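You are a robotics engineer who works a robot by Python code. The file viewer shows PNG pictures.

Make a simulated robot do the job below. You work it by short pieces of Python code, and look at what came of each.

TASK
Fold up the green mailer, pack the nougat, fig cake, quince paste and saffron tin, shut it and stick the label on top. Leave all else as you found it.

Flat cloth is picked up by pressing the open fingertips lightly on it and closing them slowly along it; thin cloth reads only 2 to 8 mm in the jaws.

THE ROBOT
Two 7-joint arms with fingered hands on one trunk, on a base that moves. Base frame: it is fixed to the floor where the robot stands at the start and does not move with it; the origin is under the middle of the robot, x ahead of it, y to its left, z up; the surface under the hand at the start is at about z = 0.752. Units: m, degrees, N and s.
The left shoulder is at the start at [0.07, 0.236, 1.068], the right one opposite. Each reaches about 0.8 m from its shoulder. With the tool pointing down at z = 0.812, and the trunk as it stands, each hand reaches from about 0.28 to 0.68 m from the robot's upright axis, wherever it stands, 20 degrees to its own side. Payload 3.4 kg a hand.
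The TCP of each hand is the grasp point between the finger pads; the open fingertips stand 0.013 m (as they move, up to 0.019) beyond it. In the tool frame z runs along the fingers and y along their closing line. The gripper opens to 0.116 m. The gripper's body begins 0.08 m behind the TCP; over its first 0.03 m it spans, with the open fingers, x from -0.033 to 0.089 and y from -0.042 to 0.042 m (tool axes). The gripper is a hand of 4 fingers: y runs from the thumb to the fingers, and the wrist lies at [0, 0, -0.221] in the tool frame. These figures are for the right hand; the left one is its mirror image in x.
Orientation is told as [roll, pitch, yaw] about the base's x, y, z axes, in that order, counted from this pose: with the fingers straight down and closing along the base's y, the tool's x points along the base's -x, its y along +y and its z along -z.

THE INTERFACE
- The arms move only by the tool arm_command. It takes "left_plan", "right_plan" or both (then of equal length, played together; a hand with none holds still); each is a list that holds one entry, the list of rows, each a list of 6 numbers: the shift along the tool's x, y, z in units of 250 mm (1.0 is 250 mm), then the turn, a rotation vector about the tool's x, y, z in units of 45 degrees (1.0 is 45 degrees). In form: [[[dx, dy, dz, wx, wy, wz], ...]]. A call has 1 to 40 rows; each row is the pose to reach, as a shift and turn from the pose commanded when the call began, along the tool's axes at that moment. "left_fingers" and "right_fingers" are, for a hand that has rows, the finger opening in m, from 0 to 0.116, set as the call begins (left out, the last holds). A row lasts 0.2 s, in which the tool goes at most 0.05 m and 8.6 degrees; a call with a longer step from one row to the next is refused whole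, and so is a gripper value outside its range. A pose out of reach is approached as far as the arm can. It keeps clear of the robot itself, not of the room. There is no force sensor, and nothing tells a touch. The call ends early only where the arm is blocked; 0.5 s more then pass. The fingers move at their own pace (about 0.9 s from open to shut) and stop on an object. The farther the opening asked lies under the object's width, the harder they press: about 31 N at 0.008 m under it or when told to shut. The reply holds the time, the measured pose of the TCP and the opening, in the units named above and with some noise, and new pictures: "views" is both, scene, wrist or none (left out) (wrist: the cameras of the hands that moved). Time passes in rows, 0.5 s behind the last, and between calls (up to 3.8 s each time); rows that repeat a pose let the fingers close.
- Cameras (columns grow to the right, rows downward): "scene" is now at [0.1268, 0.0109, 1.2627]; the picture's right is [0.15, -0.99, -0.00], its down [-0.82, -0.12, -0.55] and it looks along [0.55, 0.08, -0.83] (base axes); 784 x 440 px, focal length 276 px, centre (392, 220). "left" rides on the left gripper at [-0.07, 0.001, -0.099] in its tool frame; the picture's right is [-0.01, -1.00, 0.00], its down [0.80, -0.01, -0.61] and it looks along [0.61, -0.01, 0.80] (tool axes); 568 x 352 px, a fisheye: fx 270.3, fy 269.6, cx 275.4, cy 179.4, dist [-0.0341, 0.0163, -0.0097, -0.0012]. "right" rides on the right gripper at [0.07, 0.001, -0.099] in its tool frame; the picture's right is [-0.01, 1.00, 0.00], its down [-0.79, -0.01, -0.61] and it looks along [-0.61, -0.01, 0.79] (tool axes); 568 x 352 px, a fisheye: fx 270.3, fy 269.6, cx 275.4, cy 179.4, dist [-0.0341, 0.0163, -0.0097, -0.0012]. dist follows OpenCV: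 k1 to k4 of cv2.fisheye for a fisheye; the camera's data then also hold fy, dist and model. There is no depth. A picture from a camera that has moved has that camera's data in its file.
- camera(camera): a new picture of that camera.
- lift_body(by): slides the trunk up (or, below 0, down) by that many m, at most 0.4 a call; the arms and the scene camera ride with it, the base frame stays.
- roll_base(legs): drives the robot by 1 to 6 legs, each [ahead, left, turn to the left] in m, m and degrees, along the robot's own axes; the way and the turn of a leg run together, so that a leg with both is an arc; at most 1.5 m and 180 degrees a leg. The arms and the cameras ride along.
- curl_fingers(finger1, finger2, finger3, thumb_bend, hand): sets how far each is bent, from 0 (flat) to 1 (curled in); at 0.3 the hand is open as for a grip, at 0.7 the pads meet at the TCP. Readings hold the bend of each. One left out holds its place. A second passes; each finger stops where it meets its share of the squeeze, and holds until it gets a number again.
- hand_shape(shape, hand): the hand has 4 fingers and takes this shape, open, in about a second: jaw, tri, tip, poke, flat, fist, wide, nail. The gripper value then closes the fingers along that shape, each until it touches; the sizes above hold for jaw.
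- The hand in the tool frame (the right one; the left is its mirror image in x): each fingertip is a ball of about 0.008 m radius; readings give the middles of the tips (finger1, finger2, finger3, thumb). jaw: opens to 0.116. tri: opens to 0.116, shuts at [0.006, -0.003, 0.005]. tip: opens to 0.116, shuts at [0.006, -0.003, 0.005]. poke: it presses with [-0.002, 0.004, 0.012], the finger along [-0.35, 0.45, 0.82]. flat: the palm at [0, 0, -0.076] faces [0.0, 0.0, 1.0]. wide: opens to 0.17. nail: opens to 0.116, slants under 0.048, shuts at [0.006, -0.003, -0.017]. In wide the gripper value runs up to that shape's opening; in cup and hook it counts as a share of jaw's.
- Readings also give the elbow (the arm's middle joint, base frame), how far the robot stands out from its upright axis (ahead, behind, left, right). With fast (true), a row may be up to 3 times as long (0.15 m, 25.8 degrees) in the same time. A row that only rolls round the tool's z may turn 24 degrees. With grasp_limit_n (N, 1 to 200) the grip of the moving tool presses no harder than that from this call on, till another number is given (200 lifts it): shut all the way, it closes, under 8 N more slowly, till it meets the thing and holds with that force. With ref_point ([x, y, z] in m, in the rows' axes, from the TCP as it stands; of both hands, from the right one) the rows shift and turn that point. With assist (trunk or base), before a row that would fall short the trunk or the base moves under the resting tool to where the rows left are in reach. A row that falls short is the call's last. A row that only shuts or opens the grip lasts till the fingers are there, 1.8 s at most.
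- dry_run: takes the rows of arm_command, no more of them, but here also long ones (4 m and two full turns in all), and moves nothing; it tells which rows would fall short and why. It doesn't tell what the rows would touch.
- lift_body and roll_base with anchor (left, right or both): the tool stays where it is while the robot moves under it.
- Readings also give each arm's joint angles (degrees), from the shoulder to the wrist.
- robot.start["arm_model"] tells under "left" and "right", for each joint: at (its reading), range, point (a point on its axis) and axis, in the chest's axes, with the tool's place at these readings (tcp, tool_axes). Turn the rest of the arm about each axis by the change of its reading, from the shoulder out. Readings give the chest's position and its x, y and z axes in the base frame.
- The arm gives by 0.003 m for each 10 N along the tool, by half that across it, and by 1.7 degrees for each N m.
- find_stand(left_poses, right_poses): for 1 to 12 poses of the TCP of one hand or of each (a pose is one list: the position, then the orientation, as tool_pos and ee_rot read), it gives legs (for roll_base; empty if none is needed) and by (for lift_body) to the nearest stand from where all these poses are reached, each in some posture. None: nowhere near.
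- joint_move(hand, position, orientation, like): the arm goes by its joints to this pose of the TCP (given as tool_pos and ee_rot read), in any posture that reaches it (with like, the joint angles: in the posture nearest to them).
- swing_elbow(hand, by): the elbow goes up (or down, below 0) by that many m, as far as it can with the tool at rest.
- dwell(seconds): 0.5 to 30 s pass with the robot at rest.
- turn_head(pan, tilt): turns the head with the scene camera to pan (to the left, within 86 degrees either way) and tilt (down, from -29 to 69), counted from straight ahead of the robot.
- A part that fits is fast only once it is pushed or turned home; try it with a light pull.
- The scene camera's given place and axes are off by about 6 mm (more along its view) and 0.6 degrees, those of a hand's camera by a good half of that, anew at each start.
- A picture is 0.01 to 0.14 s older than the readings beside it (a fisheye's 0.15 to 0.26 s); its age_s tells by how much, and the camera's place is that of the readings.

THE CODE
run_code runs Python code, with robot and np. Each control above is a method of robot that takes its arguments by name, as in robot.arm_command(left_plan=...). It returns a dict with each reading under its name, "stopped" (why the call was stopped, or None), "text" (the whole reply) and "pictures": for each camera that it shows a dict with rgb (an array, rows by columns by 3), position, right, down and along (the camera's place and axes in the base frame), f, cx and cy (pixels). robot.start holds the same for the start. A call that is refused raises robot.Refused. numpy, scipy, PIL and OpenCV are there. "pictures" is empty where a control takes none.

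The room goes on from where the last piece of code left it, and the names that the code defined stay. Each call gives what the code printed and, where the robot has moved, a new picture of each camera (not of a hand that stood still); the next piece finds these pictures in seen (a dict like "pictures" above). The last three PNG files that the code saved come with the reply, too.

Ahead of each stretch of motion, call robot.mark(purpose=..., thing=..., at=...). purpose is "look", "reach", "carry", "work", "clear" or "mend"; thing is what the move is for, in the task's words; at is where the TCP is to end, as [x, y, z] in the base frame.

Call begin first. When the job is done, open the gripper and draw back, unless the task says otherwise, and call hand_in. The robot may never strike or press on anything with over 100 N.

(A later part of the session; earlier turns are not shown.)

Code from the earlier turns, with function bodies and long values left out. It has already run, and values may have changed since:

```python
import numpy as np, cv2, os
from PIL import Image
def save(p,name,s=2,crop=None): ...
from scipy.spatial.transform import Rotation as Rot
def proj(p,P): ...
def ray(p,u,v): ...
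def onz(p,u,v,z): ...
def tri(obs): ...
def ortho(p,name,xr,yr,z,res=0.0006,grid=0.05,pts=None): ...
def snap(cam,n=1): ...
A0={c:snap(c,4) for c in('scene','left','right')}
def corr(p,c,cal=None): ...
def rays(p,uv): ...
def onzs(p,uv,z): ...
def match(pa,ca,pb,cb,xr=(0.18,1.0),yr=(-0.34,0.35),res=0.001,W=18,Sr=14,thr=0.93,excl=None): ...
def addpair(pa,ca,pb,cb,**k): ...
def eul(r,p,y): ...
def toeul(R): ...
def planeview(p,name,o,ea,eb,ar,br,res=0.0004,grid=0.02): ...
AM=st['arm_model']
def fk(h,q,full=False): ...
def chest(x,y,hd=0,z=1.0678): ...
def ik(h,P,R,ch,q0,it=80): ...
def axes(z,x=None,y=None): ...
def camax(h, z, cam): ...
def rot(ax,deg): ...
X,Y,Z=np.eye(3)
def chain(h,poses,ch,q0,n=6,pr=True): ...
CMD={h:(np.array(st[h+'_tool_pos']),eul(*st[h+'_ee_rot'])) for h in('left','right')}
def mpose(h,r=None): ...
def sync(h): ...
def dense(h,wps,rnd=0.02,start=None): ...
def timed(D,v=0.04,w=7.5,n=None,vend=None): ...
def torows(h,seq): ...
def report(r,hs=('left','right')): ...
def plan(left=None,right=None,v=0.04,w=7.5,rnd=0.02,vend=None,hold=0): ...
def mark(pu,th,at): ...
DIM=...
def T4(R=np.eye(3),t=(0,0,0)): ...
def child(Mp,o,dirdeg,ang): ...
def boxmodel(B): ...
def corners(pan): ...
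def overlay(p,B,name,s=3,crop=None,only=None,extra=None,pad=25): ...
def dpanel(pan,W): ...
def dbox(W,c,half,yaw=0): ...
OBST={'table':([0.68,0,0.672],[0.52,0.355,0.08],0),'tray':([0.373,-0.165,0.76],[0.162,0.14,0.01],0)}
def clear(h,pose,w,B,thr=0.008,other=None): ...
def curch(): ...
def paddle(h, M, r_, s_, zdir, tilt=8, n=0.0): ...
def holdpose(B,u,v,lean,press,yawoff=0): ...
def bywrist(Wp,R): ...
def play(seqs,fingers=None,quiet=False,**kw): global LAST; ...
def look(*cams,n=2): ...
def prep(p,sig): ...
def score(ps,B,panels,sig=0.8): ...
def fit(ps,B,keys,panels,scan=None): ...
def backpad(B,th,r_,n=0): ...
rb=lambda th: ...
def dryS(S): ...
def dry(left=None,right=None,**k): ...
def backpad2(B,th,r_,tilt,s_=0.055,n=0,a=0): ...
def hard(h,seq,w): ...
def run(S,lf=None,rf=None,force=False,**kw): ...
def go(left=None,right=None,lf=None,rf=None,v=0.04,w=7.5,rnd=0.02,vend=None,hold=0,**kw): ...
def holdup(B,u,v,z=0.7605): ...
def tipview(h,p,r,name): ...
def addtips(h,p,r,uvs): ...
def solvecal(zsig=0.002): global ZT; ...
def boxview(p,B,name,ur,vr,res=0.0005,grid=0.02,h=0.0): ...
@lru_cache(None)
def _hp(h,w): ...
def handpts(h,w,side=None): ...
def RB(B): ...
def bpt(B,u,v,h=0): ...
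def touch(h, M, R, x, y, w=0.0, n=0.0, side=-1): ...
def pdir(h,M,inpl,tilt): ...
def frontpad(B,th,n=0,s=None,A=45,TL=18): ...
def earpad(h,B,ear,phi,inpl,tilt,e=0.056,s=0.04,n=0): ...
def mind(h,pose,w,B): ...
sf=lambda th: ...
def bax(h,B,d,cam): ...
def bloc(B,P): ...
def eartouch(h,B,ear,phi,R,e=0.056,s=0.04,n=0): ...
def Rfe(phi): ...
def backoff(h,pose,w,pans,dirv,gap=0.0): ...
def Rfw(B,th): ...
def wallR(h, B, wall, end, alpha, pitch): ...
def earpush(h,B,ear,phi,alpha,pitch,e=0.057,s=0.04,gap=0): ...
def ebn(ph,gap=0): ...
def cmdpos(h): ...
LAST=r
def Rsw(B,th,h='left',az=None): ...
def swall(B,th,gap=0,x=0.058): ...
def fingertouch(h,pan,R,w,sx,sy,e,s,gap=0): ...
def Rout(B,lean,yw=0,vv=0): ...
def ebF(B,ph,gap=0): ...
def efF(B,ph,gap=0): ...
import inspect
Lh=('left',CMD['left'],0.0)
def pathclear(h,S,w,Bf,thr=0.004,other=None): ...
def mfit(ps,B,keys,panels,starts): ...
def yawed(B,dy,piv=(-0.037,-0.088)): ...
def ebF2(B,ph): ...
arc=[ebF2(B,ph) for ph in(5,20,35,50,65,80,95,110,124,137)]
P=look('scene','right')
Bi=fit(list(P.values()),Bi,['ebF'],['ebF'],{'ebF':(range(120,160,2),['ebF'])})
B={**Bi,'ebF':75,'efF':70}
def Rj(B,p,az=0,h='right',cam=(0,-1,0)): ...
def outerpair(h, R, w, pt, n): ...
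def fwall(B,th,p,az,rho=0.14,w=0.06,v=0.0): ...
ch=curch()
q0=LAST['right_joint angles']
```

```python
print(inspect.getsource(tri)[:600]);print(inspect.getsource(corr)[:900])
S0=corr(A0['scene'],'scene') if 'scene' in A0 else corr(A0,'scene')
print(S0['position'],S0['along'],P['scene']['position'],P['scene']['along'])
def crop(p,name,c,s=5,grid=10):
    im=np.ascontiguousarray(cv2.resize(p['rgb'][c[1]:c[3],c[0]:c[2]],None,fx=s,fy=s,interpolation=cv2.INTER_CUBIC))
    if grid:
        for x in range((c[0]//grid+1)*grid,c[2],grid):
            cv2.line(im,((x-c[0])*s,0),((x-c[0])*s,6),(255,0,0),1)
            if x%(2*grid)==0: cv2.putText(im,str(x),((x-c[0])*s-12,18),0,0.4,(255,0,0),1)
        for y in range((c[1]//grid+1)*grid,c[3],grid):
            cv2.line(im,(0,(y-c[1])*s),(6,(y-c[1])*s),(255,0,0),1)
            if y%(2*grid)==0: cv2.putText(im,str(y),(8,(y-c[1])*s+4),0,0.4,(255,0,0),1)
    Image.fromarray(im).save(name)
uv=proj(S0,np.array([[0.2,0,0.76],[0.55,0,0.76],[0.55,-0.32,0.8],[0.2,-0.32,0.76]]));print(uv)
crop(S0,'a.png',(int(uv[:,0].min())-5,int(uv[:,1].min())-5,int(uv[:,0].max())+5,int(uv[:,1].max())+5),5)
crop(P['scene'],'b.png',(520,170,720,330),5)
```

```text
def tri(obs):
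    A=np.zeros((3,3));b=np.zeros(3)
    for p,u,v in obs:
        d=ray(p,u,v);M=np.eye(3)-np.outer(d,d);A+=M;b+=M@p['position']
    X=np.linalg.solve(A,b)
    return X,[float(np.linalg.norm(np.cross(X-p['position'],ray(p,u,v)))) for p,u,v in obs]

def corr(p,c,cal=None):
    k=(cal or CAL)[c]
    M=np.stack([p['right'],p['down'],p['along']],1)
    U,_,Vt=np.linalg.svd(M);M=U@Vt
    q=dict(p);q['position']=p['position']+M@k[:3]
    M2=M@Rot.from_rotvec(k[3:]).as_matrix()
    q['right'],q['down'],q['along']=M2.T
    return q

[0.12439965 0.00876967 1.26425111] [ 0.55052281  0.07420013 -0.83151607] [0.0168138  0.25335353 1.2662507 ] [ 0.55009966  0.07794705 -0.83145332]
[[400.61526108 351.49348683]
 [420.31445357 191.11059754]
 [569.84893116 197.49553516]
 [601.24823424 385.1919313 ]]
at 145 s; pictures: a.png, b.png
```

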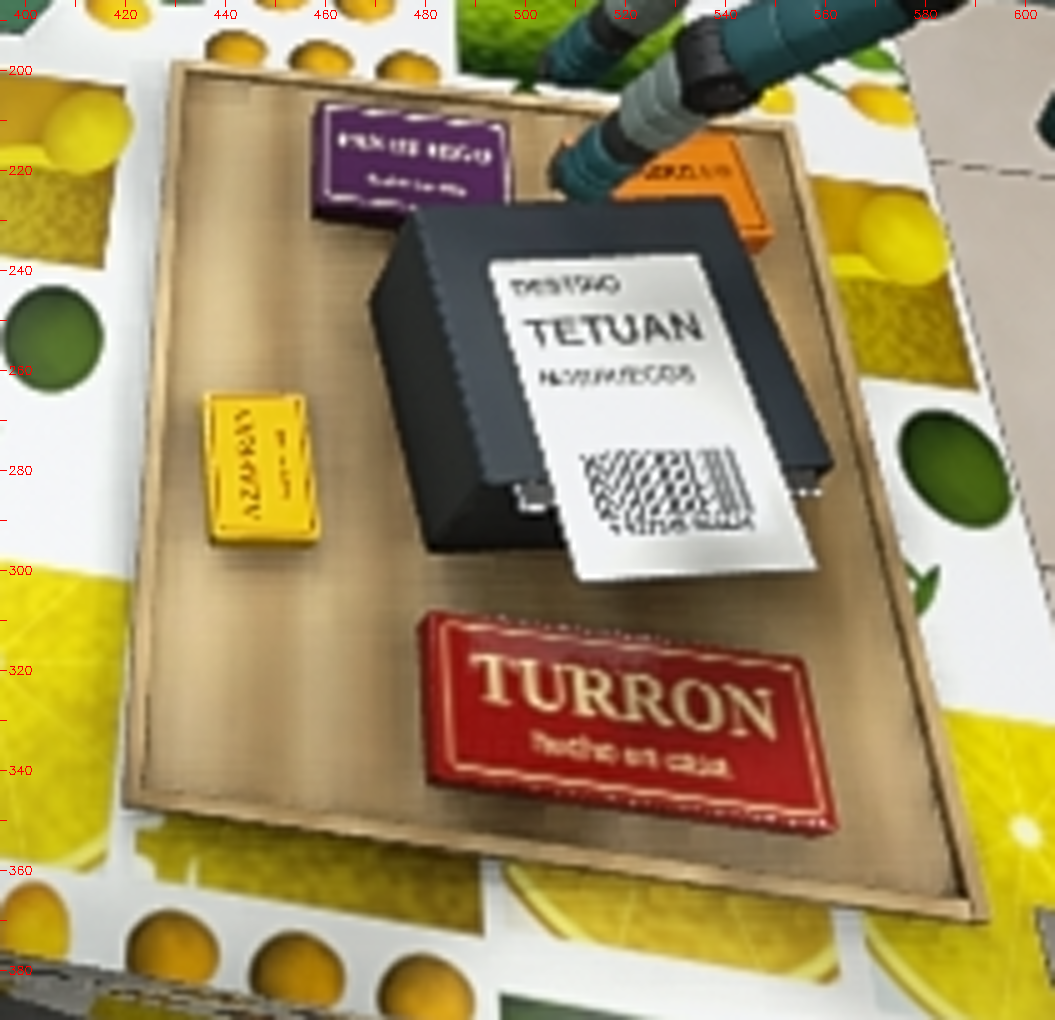

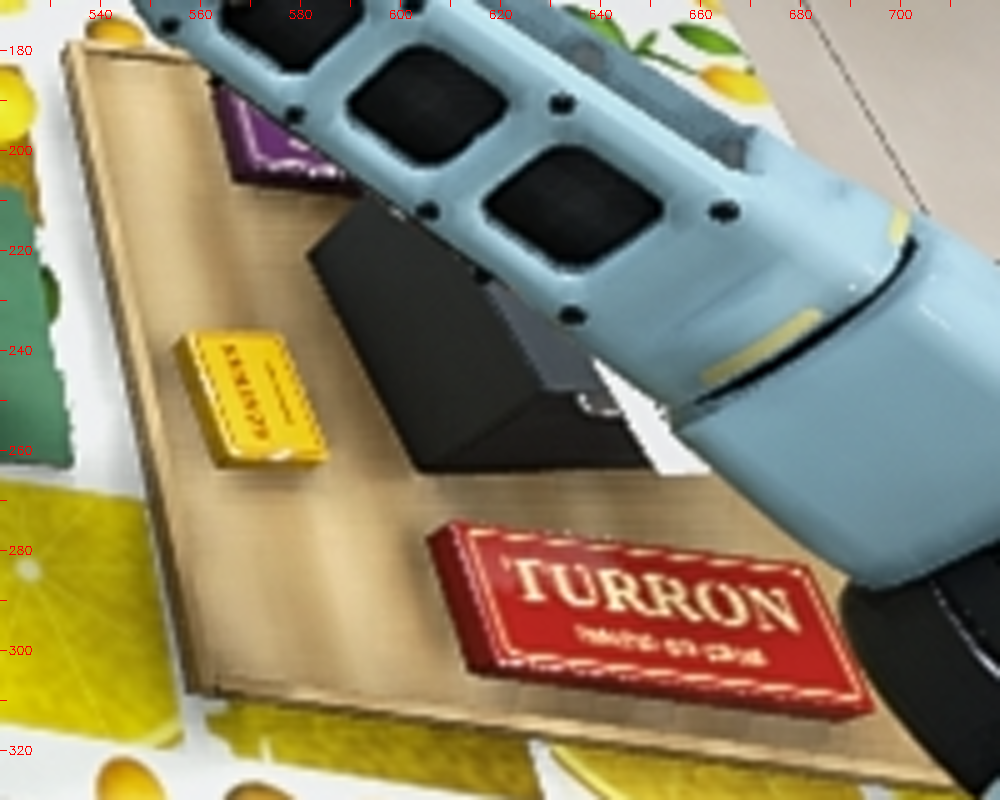

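```python
S1=P['scene']
def tri2(pa,pb,A,Bq):
    out=[]
    for a,b in zip(A,Bq):
        x,e=tri([(pa,*a),(pb,*b)]);print(np.round(x,4),np.round(e,4));out.append(x)
    return np.array(out)
SAF=tri2(S0,S1,[(435.6,264.8),(455.8,264.8),(459,293.6),(437.8,294)],[(557.8,236.2),(576.6,236.2),(585.6,261.6),(565.8,261.8)])
NOU=tri2(S0,S1,[(480.8,308.2),(556,318),(562.4,352),(482.4,343)],[(609.4,274),(683,282.6),(694.6,312.8),(618.4,304.4)])
OBST['saf']=([SAF[:,0].mean(),SAF[:,1].mean(),0.765],[0.03,0.02,SAF[:,2].mean()-0.765],8)
OBST['nou']=([NOU[:,0].mean(),NOU[:,1].mean(),0.765],[0.03,0.068,NOU[:,2].mean()-0.765],0)
OBST['fig']=([0.48,-0.13,0.77],[0.03,0.042,0.022],0);OBST['qui']=([0.49,-0.24,0.77],[0.03,0.04,0.025],0)
def tilted(B,t,up=-0.075):
    p=bpt(B,up,0);Rt=Rot.from_rotvec(-RB(B)@Y*np.radians(t)).as_matrix();c=p+Rt@(bpt(B,0,0)-p)
    return {**B,'x':c[0],'y':c[1],'z':c[2],'pitch':-t},p,Rt
B['ebF']=85
Bt,pv,Rt=tilted(B,14)
print(np.round(corners(boxmodel(Bt)['iF']),3))
L0=CMD['left'];Lt=(pv+Rt@(L0[0]-pv),Rt@L0[1]);print(Lt[0],toeul(Lt[1]))
chain('left',[Lt],ch,LAST['left_joint angles'])
rel=[ebF2(B,ph) for ph in(120,100,85)]
Ra=Rj(B,32,8)
g0=outerpair('right',Ra,0.065,bpt(B,0.312,-0.005,0.042),-Z);g1=outerpair('right',Ra,0.065,bpt(B,0.258,-0.005,0.040),-Z)
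wp=rel+[(bpt(B,0.185,0.025,0.085),Rout(B,36,-15)),(bpt(B,0.29,0.01,0.115),Rout(B,48,-55)),g0]
S=plan(right=wp,v=0.04,rnd=0.015);print(dryS(S),hard('right',S['right'],0.065))
pathclear('right',S,0.065,lambda i:B,0.005,Lh)
print('g0',clear('right',g0,0.065,Bt,0.02),'g1',clear('right',g1,0.065,Bt,0.02))
```

```text
[ 0.3586 -0.0462  0.7751] [0.0003 0.0003]
[ 0.3645 -0.0845  0.7758] [0.0002 0.0002]
[ 0.3095 -0.0924  0.7719] [0.0004 0.0004]
[ 0.3034 -0.0543  0.7706] [0.0003 0.0003]
[ 0.2884 -0.1306  0.7737] [0.0002 0.0002]
[ 0.2884 -0.2554  0.7819] [0.0004 0.0004]
[ 0.2366 -0.2614  0.7727] [0.0009 0.0009]
[ 0.2312 -0.1327  0.7707] [0.0006 0.0006]
[[0.293 0.089 0.822]
 [0.297 0.011 0.842]
 [0.437 0.016 0.842]
 [0.436 0.095 0.822]]
[0.26736039 0.33805132 0.81144807] [-0.93500905 27.97295085 88.28349611]
[0.267 0.338 0.811] [-53. 136.  36. 126. -60.  31.  48.] err 0.000 0.0 elbow [0.14 0.66 1.18]
(True, '19 rows: every row is in reach') []
0 [0.106 0.039 0.054] ['efF:prox -0', 'ebF:mid -7']
1 [0.14  0.032 0.059] ['efF:tip 3', 'ebF:tip -3']
g0 ['tray:tip 17', 'disp:palm 16', 'saf:mid 19', 'iF:tip 15'] g1 []
at 145 s; pictures: scene
```

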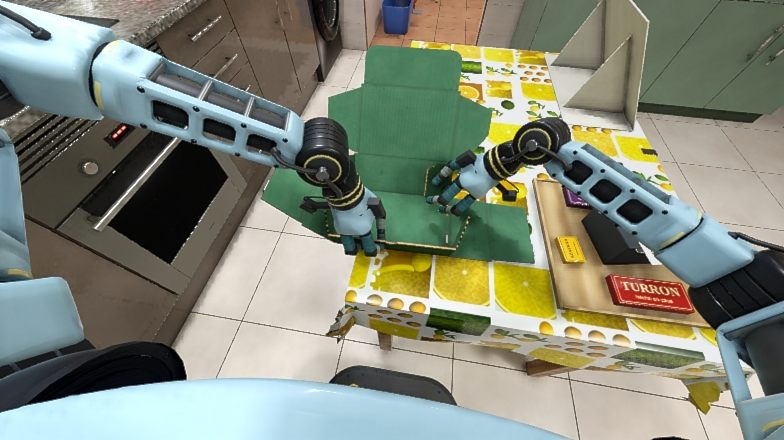

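```python
Bt,pv,Rt=tilted(B,13);Lt=(pv+Rt@(L0[0]-pv),Rt@L0[1])
w1=rel+[(bpt(B,0.185,0.025,0.085),Rout(B,36,-15))]
mark('clear','green mailer back right ear',w1[-1][0])
go(right=w1,v=0.04,rnd=0.012)
S=plan(right=[(bpt(B,0.29,0.01,0.12),Rout(B,48,-55)),g0],v=0.04,rnd=0.02)
N=len(S['right']);SL=timed(dense('left',[Lt],0),0.02,3,6,None);S['left']=[L0]*(N-6)+SL
print(N,dryS(S))
for i in range(N):
    t=13*np.linalg.norm(S['left'][i][0]-L0[0])/np.linalg.norm(Lt[0]-L0[0])
    c=clear('right',S['right'][i],0.065,tilted(B,t)[0],0.01)
    if c: print(i,round(t),c)
mark('reach','green mailer right side wall',g0[0])
run(S,rf=0.065)
P=look('scene','right')
Bi=mfit(list(P.values()),Bt,['x','y','z','yaw','pitch','back','oF'],['base','back','lid','tuck','dN','dF','front','oF','iF'],[{},dict(pitch=-11,oF=-3,z=Bt['z']-0.003)])
overlay(P['scene'],Bi,'s.png',2);overlay(P['right'],Bi,'r.png',2)
```

```text
right at [0.3894 0.1074 0.8376] [0.0, -36.1, 77.3] err mm [ 0.4 -0.6 -0.9] deg 0.3 w 0.0351 q [58.8, 56.7, -61.0, 104.8, -84.7, 66.4, 52.8]
16 (True, '16 rows: every row is in reach')
right at [ 0.3634 -0.0017  0.8308] [57.8, -3.8, -3.7] err mm [ 1.1  0.9 -1.6] deg 0.2 w 0.065 q [44.7, 73.4, -56.9, 92.2, -43.1, 65.3, 88.7]
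left at [0.2662 0.3369 0.8116] [-1.1, 26.8, 88.5] err mm [-1.2 -0.1  0.6] deg 0.4 w 0.0123 q [-58.0, 131.9, 42.8, 127.0, -70.1, 36.0, 56.8]
900.4 {'x': 0.3557, 'y': 0.2909, 'z': 0.7698, 'yaw': -89.2, 'pitch': -12.6, 'back': 48.3, 'oF': 1.0}
at 151 s; pictures: scene, right, left, s.png, r.png
```

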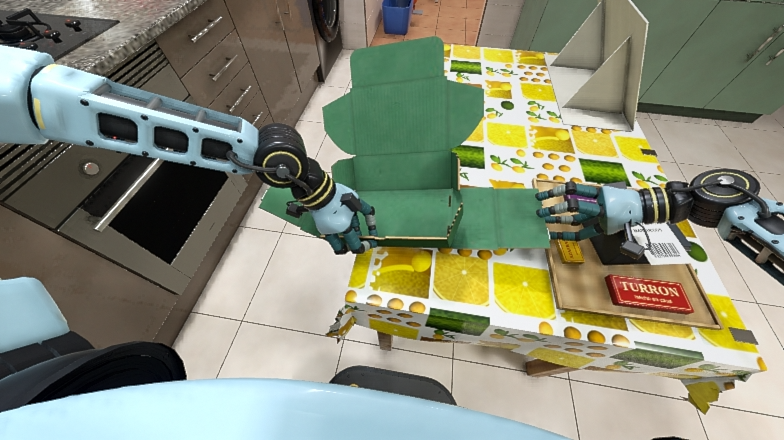

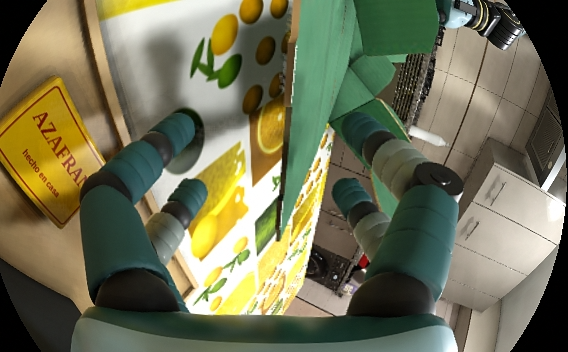

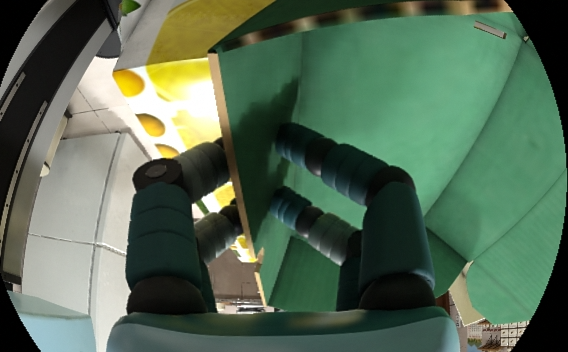

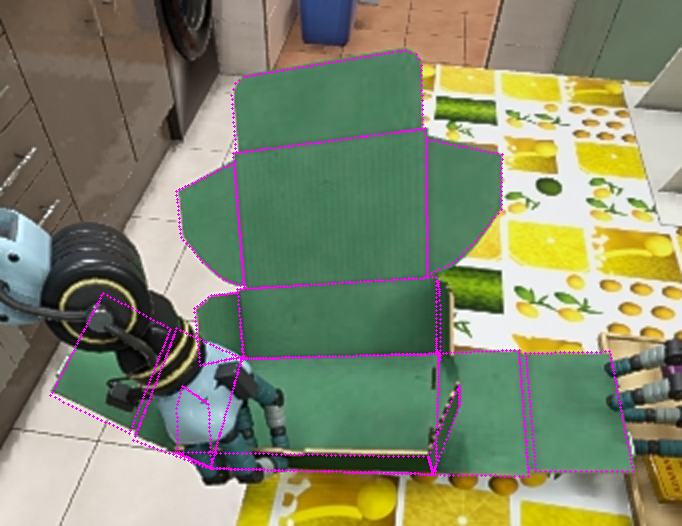

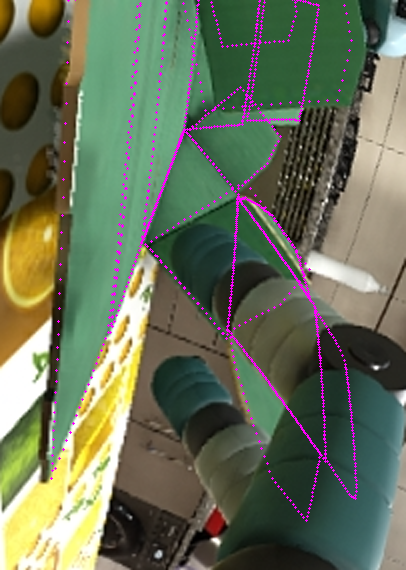

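```python
B.update(yaw=-88.6,x=0.3565,y=0.291,ebF=85,efF=72)
g1=outerpair('right',Ra,0.065,bpt(B,0.256,-0.012,0.052),-Z)
arc=[fwall(B,th,p,az,0.138,0.065,-0.02) for th,p,az in((35,38,8),(50,48,8),(65,58,6),(80,68,4),(92,76,2),(104,82,0))]
S=plan(right=[g1]+arc,v=0.03,rnd=0.012,vend=(0.02,0.015))
N=len(S['right']);SL=timed(dense('left',[L0],0),0.02,3,6,None);S['left']=[Lt]*3+SL+[L0]*(N-9)
print(N,dryS(S))
for i in range(N):
    c=clear('right',S['right'][i],0.065,{**B,'oF':-90},0.012,('left',S['left'][i],0))
    print(i,np.round(bloc(B,S['right'][i][0]),3),c)
mark('work','green mailer right side wall',arc[-1][0])
run(S)
P=look('scene','right')
Bi=mfit(list(P.values()),{**B,'oF':90,'rF':10,'iF':10},['x','y','yaw','back','oF','rF','iF'],['base','back','lid','tuck','dN','dF','front','oF','iF'],[{},dict(oF=80,rF=20,iF=20),dict(oF=100,rF=0,iF=0)])
overlay(P['scene'],Bi,'s.png',2);overlay(P['right'],Bi,'r.png',2)
```

```text
11 (True, '11 rows: every row is in reach')
0 [ 0.282 -0.004  0.081] []
1 [ 0.255 -0.009  0.086] []
2 [ 0.228 -0.016  0.096] []
3 [ 0.206 -0.021  0.114] []
4 [ 0.184 -0.02   0.131] []
5 [ 0.159 -0.02   0.144] []
6 [ 0.132 -0.02   0.151] []
7 [ 0.103 -0.02   0.154] []
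8 [ 0.08  -0.02   0.152] []
9 [ 0.065 -0.02   0.149] []
10 [ 0.055 -0.02   0.147] []
right at [0.3376 0.2361 0.9019] [7.7, -0.3, 1.2] err mm [-0.2  0.5  1.5] deg 0.5 w 0.0648 q [87.0, 23.4, -77.6, 98.0, -89.4, 94.0, 163.6]
left at [0.2664 0.3249 0.8042] [-0.1, 14.3, 88.9] err mm [-1.4  0.1  0.7] deg 0.4 w 0.0124 q [-57.7, 145.3, 46.4, 123.7, -73.6, 43.3, 70.4]
902.9 {'x': 0.3567, 'y': 0.2845, 'yaw': -88.7, 'back': 51.6, 'oF': 98.4, 'rF': 2.8, 'iF': 1.1}
at 154 s; pictures: scene, right, left, s.png, r.png
```

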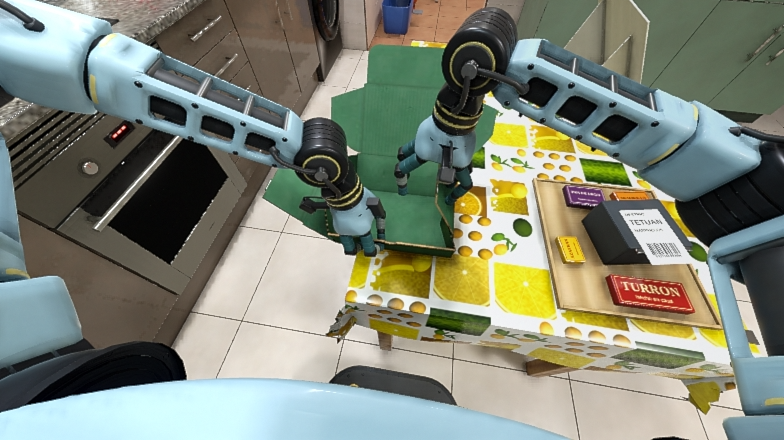

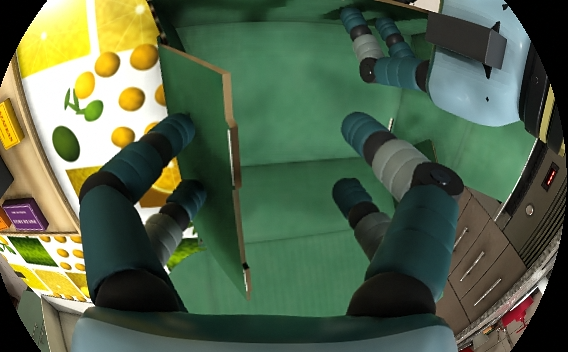

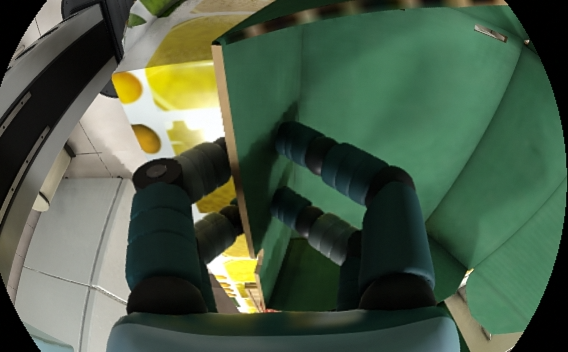

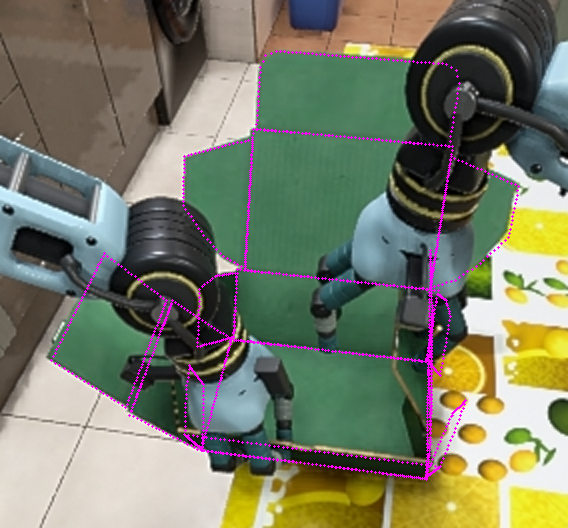

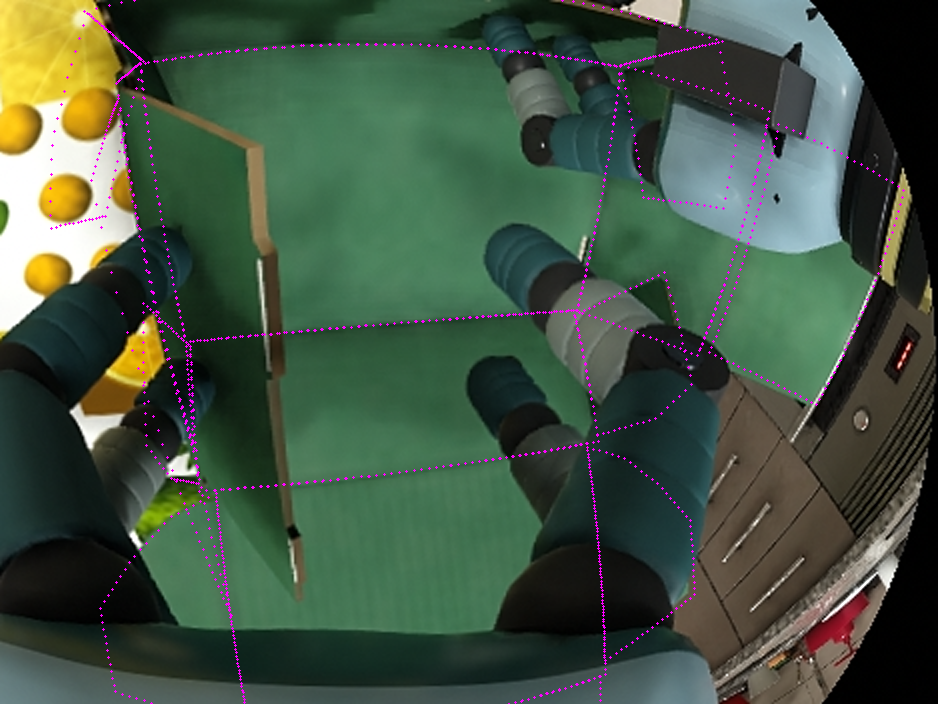

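```python
B={**Bi,'oF':46,'rF':2,'iF':1,'ebF':87,'efF':85}
Rv=Rj(B,88)
def earpt(B,ear,e,s):
    M,poly=boxmodel(B)[ear];return M[:3,:3]@[e,np.sign(poly[2][1])*s,-0.001]+M[:3,3]
def dh(B,back,e=0.057,s=0.022,R=None):
    R=Rv if R is None else R
    return earpt({**B,'back':back},'ebF',e,s)-R@np.array([-0.019,0,0.003]),R
d0=dh(B,B['back']);print(bloc(B,d0[0]),clear('right',d0,0.05,B,0.012,Lh))
wp=[(bpt(B,0.10,-0.012,0.172),Rj(B,83)),(bpt(B,0.128,0.0,0.188),Rj(B,84)),(bpt(B,0.122,0.018,0.15),Rv),(d0[0]+[0,0,0.05],Rv),d0]
S=plan(right=wp,v=0.035,rnd=0.012,vend=(0.03,0.015));print(dryS(S))
pathclear('right',S,0.05,B,0.008,Lh)
mark('reach','green mailer right ears',d0[0])
run(S,rf=0.05)
P=look('scene','right')
Bi=mfit(list(P.values()),B,['x','y','yaw','back','oF','efF','ebF','front'],['base','back','lid','tuck','dN','dF','front','oF','iF','efF','ebF'],[{},dict(oF=40,y=0.288),dict(oF=52,y=0.29)])
overlay(P['scene'],Bi,'s.png',2);overlay(P['right'],Bi,'r.png',2)
```

```text
[0.11958648 0.02659472 0.0555625 ] ['oF:tip 1', 'rF:mid 8', 'iF:mid 10']
(True, '9 rows: every row is in reach')
8 [0.12  0.027 0.056] ['oF:tip 1']
right at [0.3839 0.1626 0.8175] [1.4, -0.8, 1.2] err mm [-2.1 -2.9  8.4] deg 1.0 w 0.0569 q [80.7, 28.9, -83.8, 91.4, -98.1, 90.2, 151.2]
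869.6 {'x': 0.3566, 'y': 0.2904, 'yaw': -89.4, 'back': 53.4, 'oF': 47.6, 'efF': 78.5, 'ebF': 87.0, 'front': 71.3}
at 156 s; pictures: scene, right, s.png, r.png
```

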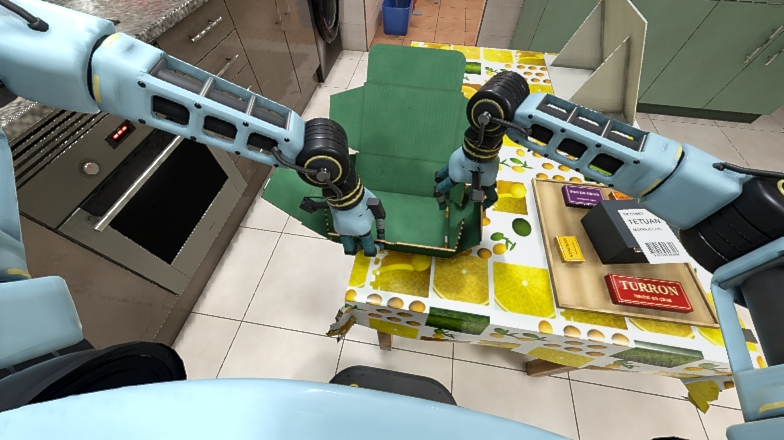

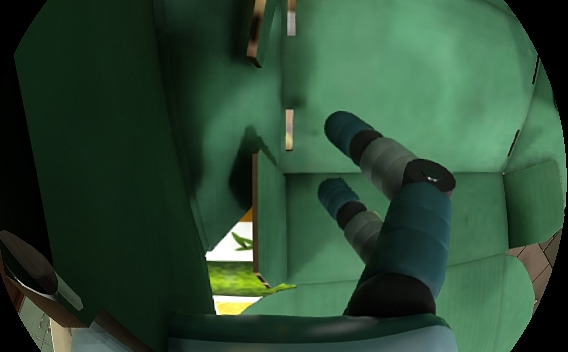

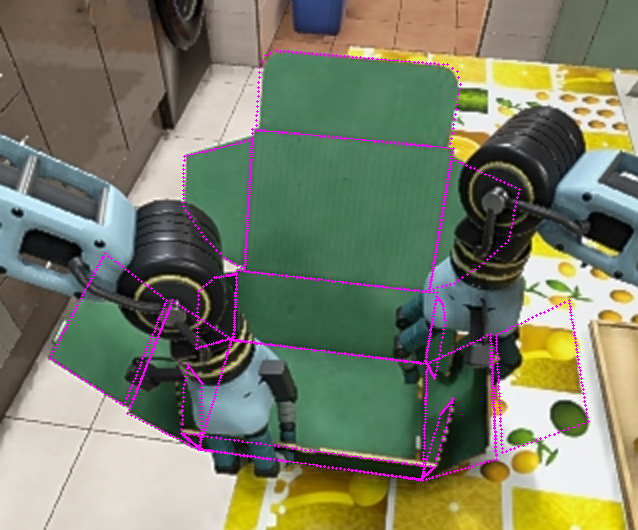

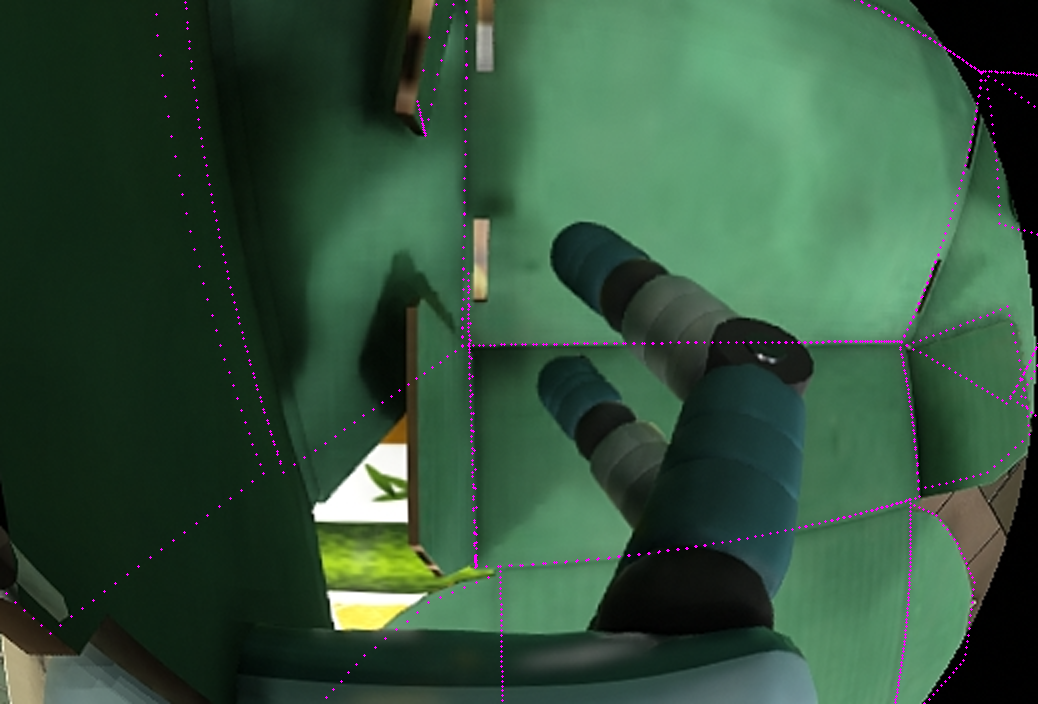

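```python
print(LAST['right_fingertips'],LAST['right_bend'])
p,R=mpose('right')
for t in LAST['right_fingertips']: print(np.round(bloc(Bi,p+R@np.array(t)),4))
P=look('scene','right','left')
crop(P['scene'],'a.png',(410,120,530,270),7)
crop(P['left'],'b.png',(150,150,400,330),4)
crop(P['right'],'c.png',(0,0,568,352),2,20)
```

```text
[[0.0186, 0.0324, 0.0053], [-0.0186, 0.033, 0.0056], [-0.0189, -0.0384, 0.0052], [0.0184, -0.0378, 0.0053]] [0.53, 0.53, 0.49, 0.49]
[0.0957 0.0071 0.0592]
[0.0947 0.0443 0.0595]
[0.1661 0.0454 0.0581]
[0.1659 0.0081 0.0575]
at 156 s; pictures: a.png, b.png, c.png
```

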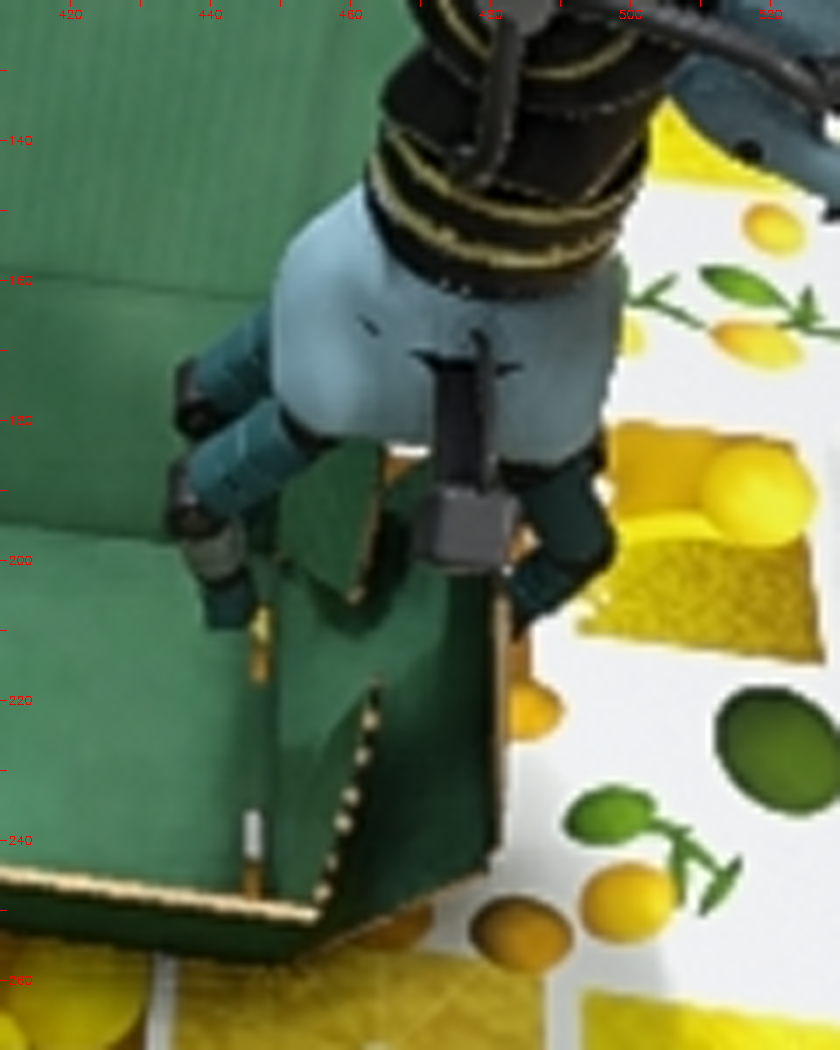

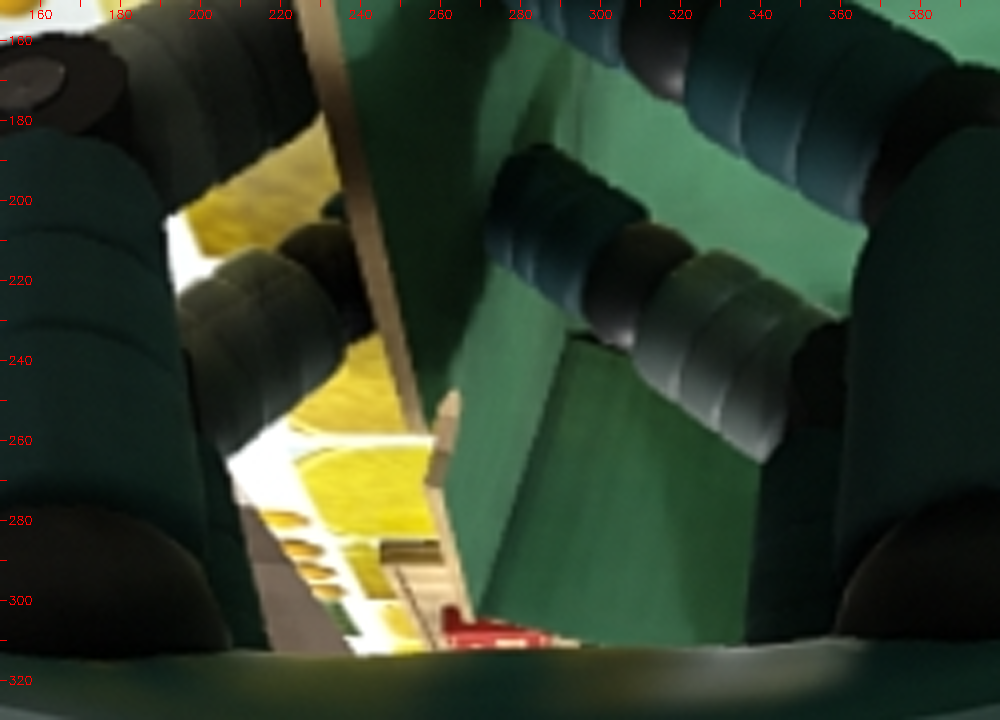

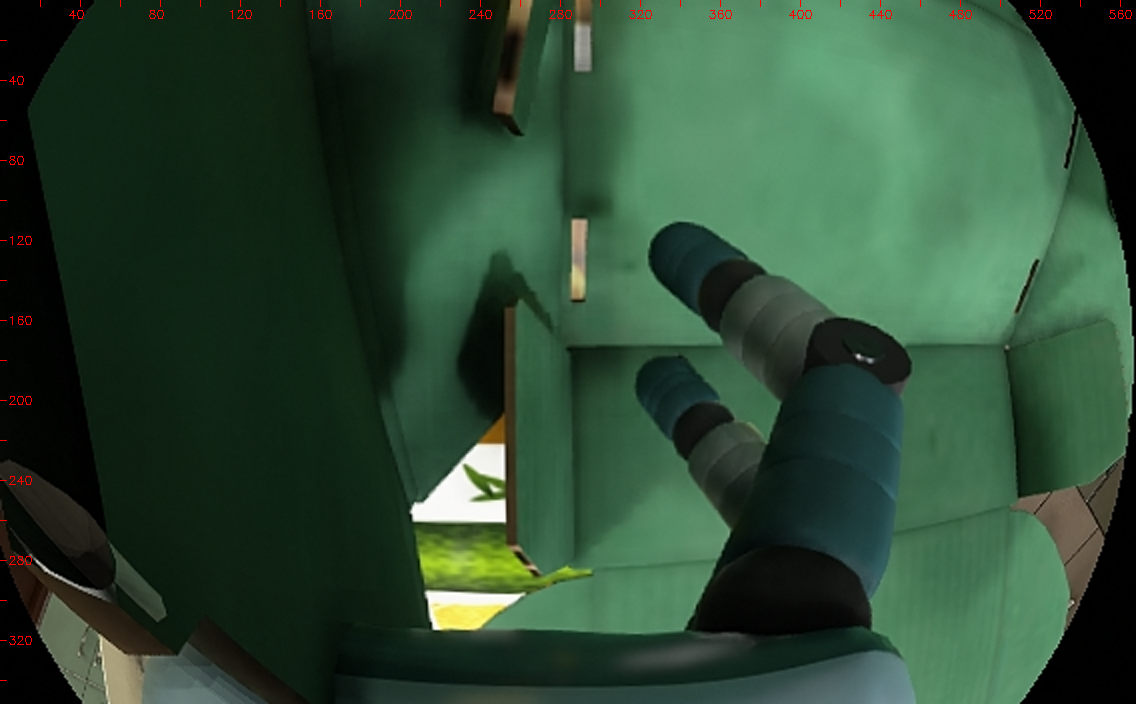

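```python
B.update(x=Bi['x'],y=Bi['y'],yaw=Bi['yaw'],back=Bi['back'])
up=(bpt(B,0.118,0.022,0.20),Rv)
mark('mend','green mailer right side wall',up[0])
go(right=[up],v=0.035,rnd=0.0)
P=look('scene','right')
Bi=mfit(list(P.values()),B,['x','y','yaw','back','oF','rF','iF','efF','ebF','front'],['base','back','lid','tuck','dN','dF','front','oF','iF','efF','ebF'],[dict(oF=50,rF=10,iF=10),dict(oF=60,rF=5,iF=5),dict(oF=65,rF=10,iF=10),dict(oF=45,rF=5,iF=5)])
overlay(P['scene'],Bi,'s.png',2);overlay(P['right'],Bi,'r.png',2)
```

```text
right at [0.3789 0.1745 0.9531] [1.9, 0.1, 1.2] err mm [-0.9  1.9 -0.4] deg 0.2 w 0.0502 q [95.4, 26.0, -77.9, 88.6, -84.7, 102.6, 153.0]
1082.5 {'x': 0.3564, 'y': 0.2889, 'yaw': -89.4, 'back': 50.6, 'oF': 44.8, 'rF': 5.2, 'iF': 5.0, 'efF': 87.5, 'ebF': 89.9, 'front': 72.3}
at 159 s; pictures: scene, right, s.png, r.png
```

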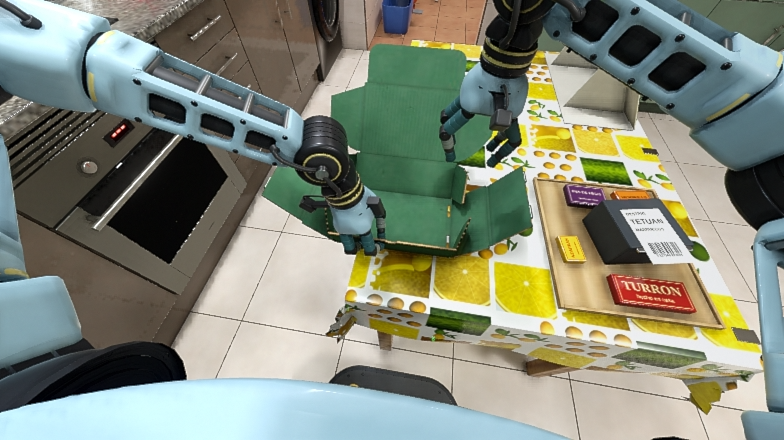

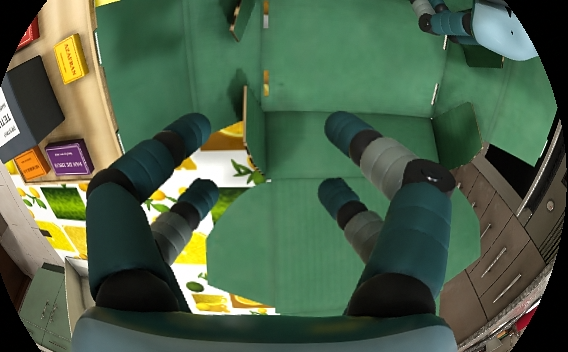

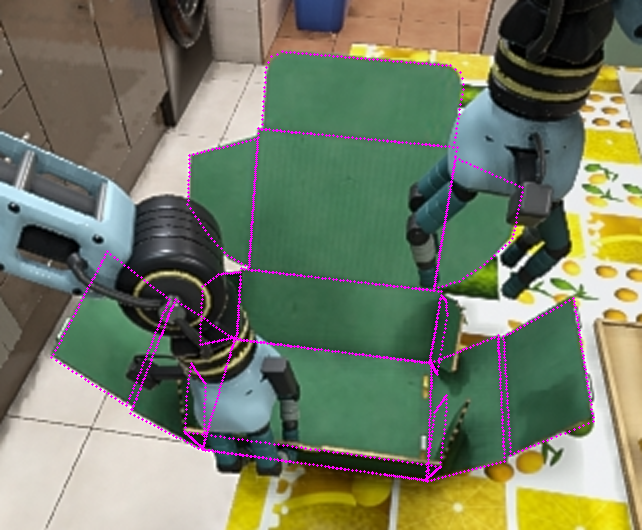

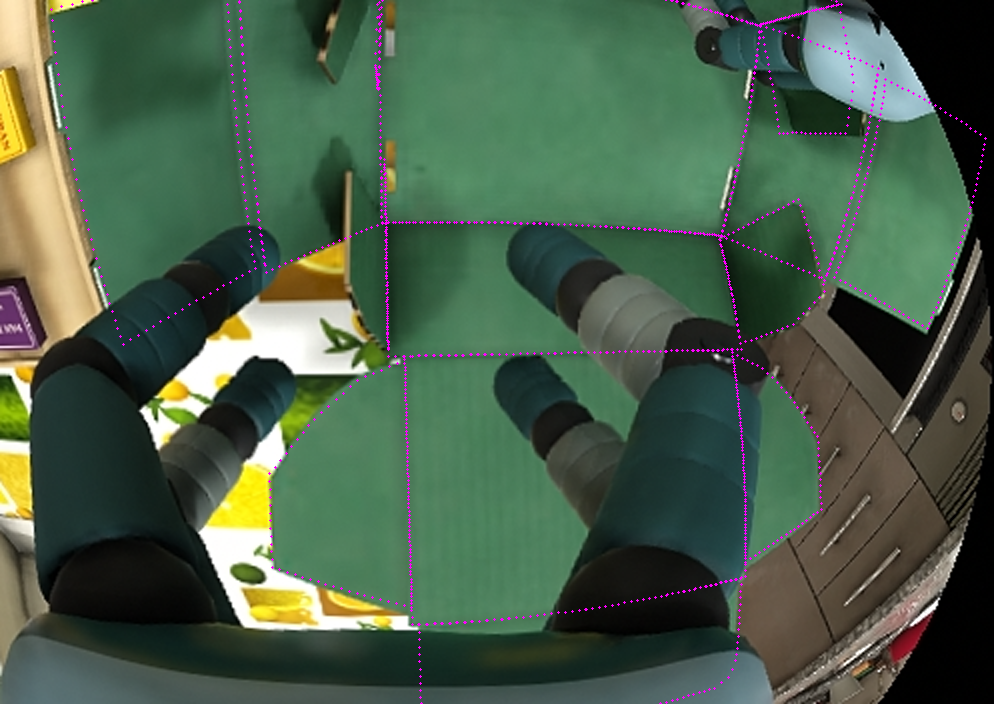

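```python
B=fit(list(P.values()),Bi,['efF','ebF'],['efF','ebF'],{'ebF':(range(55,84,2),['ebF']),'efF':(range(55,84,2),['efF'])})
overlay(P['right'],B,'r.png',3,crop=(180,0,380,220))
d0=dh(B,B['back']);print(bloc(B,d0[0]),clear('right',d0,0.05,B,0.012,Lh))
print(bloc(B,earpt(B,'ebF',0.072,0.0)),bloc(B,earpt(B,'ebF',0.072,0.065)),bloc(B,earpt(B,'efF',0.072,0.0)))
```

```text
{'efF': 72.2, 'ebF': 77.7}
[0.1289928  0.02864357 0.05522814] ['oF:tip -4', 'rF:mid 1', 'iF:mid 3']
[0.13186607 0.02234789 0.04454998] [0.13186607 0.06364351 0.09474631] [ 0.13849974 -0.01149585  0.02074784]
at 159 s; pictures: r.png
```

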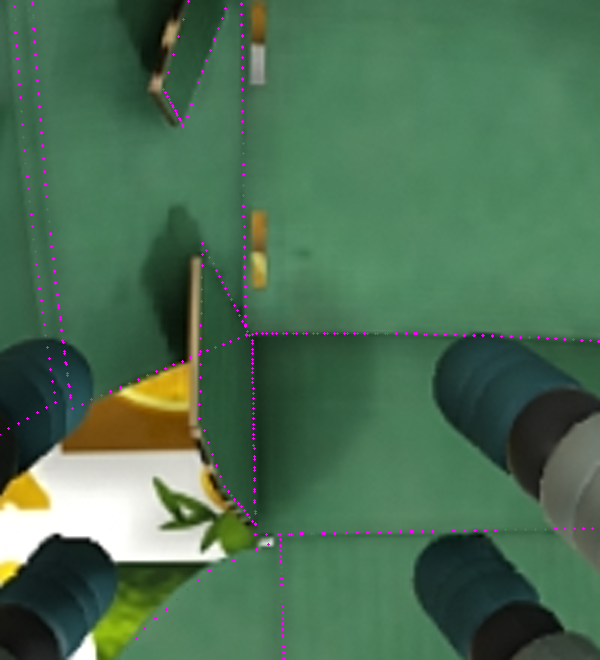

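```python
SS=0.028
def dh2(B,back,u):
    p,R=dh({**B,'ebF':90},back,0.057,SS);q=bloc(B,p);return bpt(B,u,q[1],q[2]),R
d0=dh2(B,B['back'],0.120);print(bloc(B,d0[0]),clear('right',d0,0.056,B,0.012,Lh))
mark('reach','green mailer back right ear',d0[0])
go(right=[d0],rf=0.056,v=0.035,vend=(0.03,0.015))
P=look('right');overlay(P['right'],B,'r.png',2)
if np.linalg.norm(mpose('right')[0]-d0[0])<0.004:
    r=robot.curl_fingers(finger2=0.8,finger3=0.8,hand='right');LAST=r
    print(r['right_fingertips'],r['right_bend'],r['right_gripper_width'])
```

```text
[0.12       0.03127319 0.06083429] ['oF:tip 4', 'rF:mid 10', 'iF:mid 11']
right at [0.3892 0.1709 0.8135] [1.9, 0.1, 1.2] err mm [ 0.3  1.6 -0.8] deg 0.2 w 0.0552 q [82.6, 27.7, -85.9, 89.6, -95.8, 88.8, 150.8]
[[0.0192, 0.0361, 0.0053], [-0.0191, 0.006, -0.0008], [-0.0191, -0.0071, -0.0004], [0.0191, -0.0363, 0.0048]] [0.51, 0.72, 0.72, 0.51] 0.0566
at 162 s; pictures: scene, right, r.png
```

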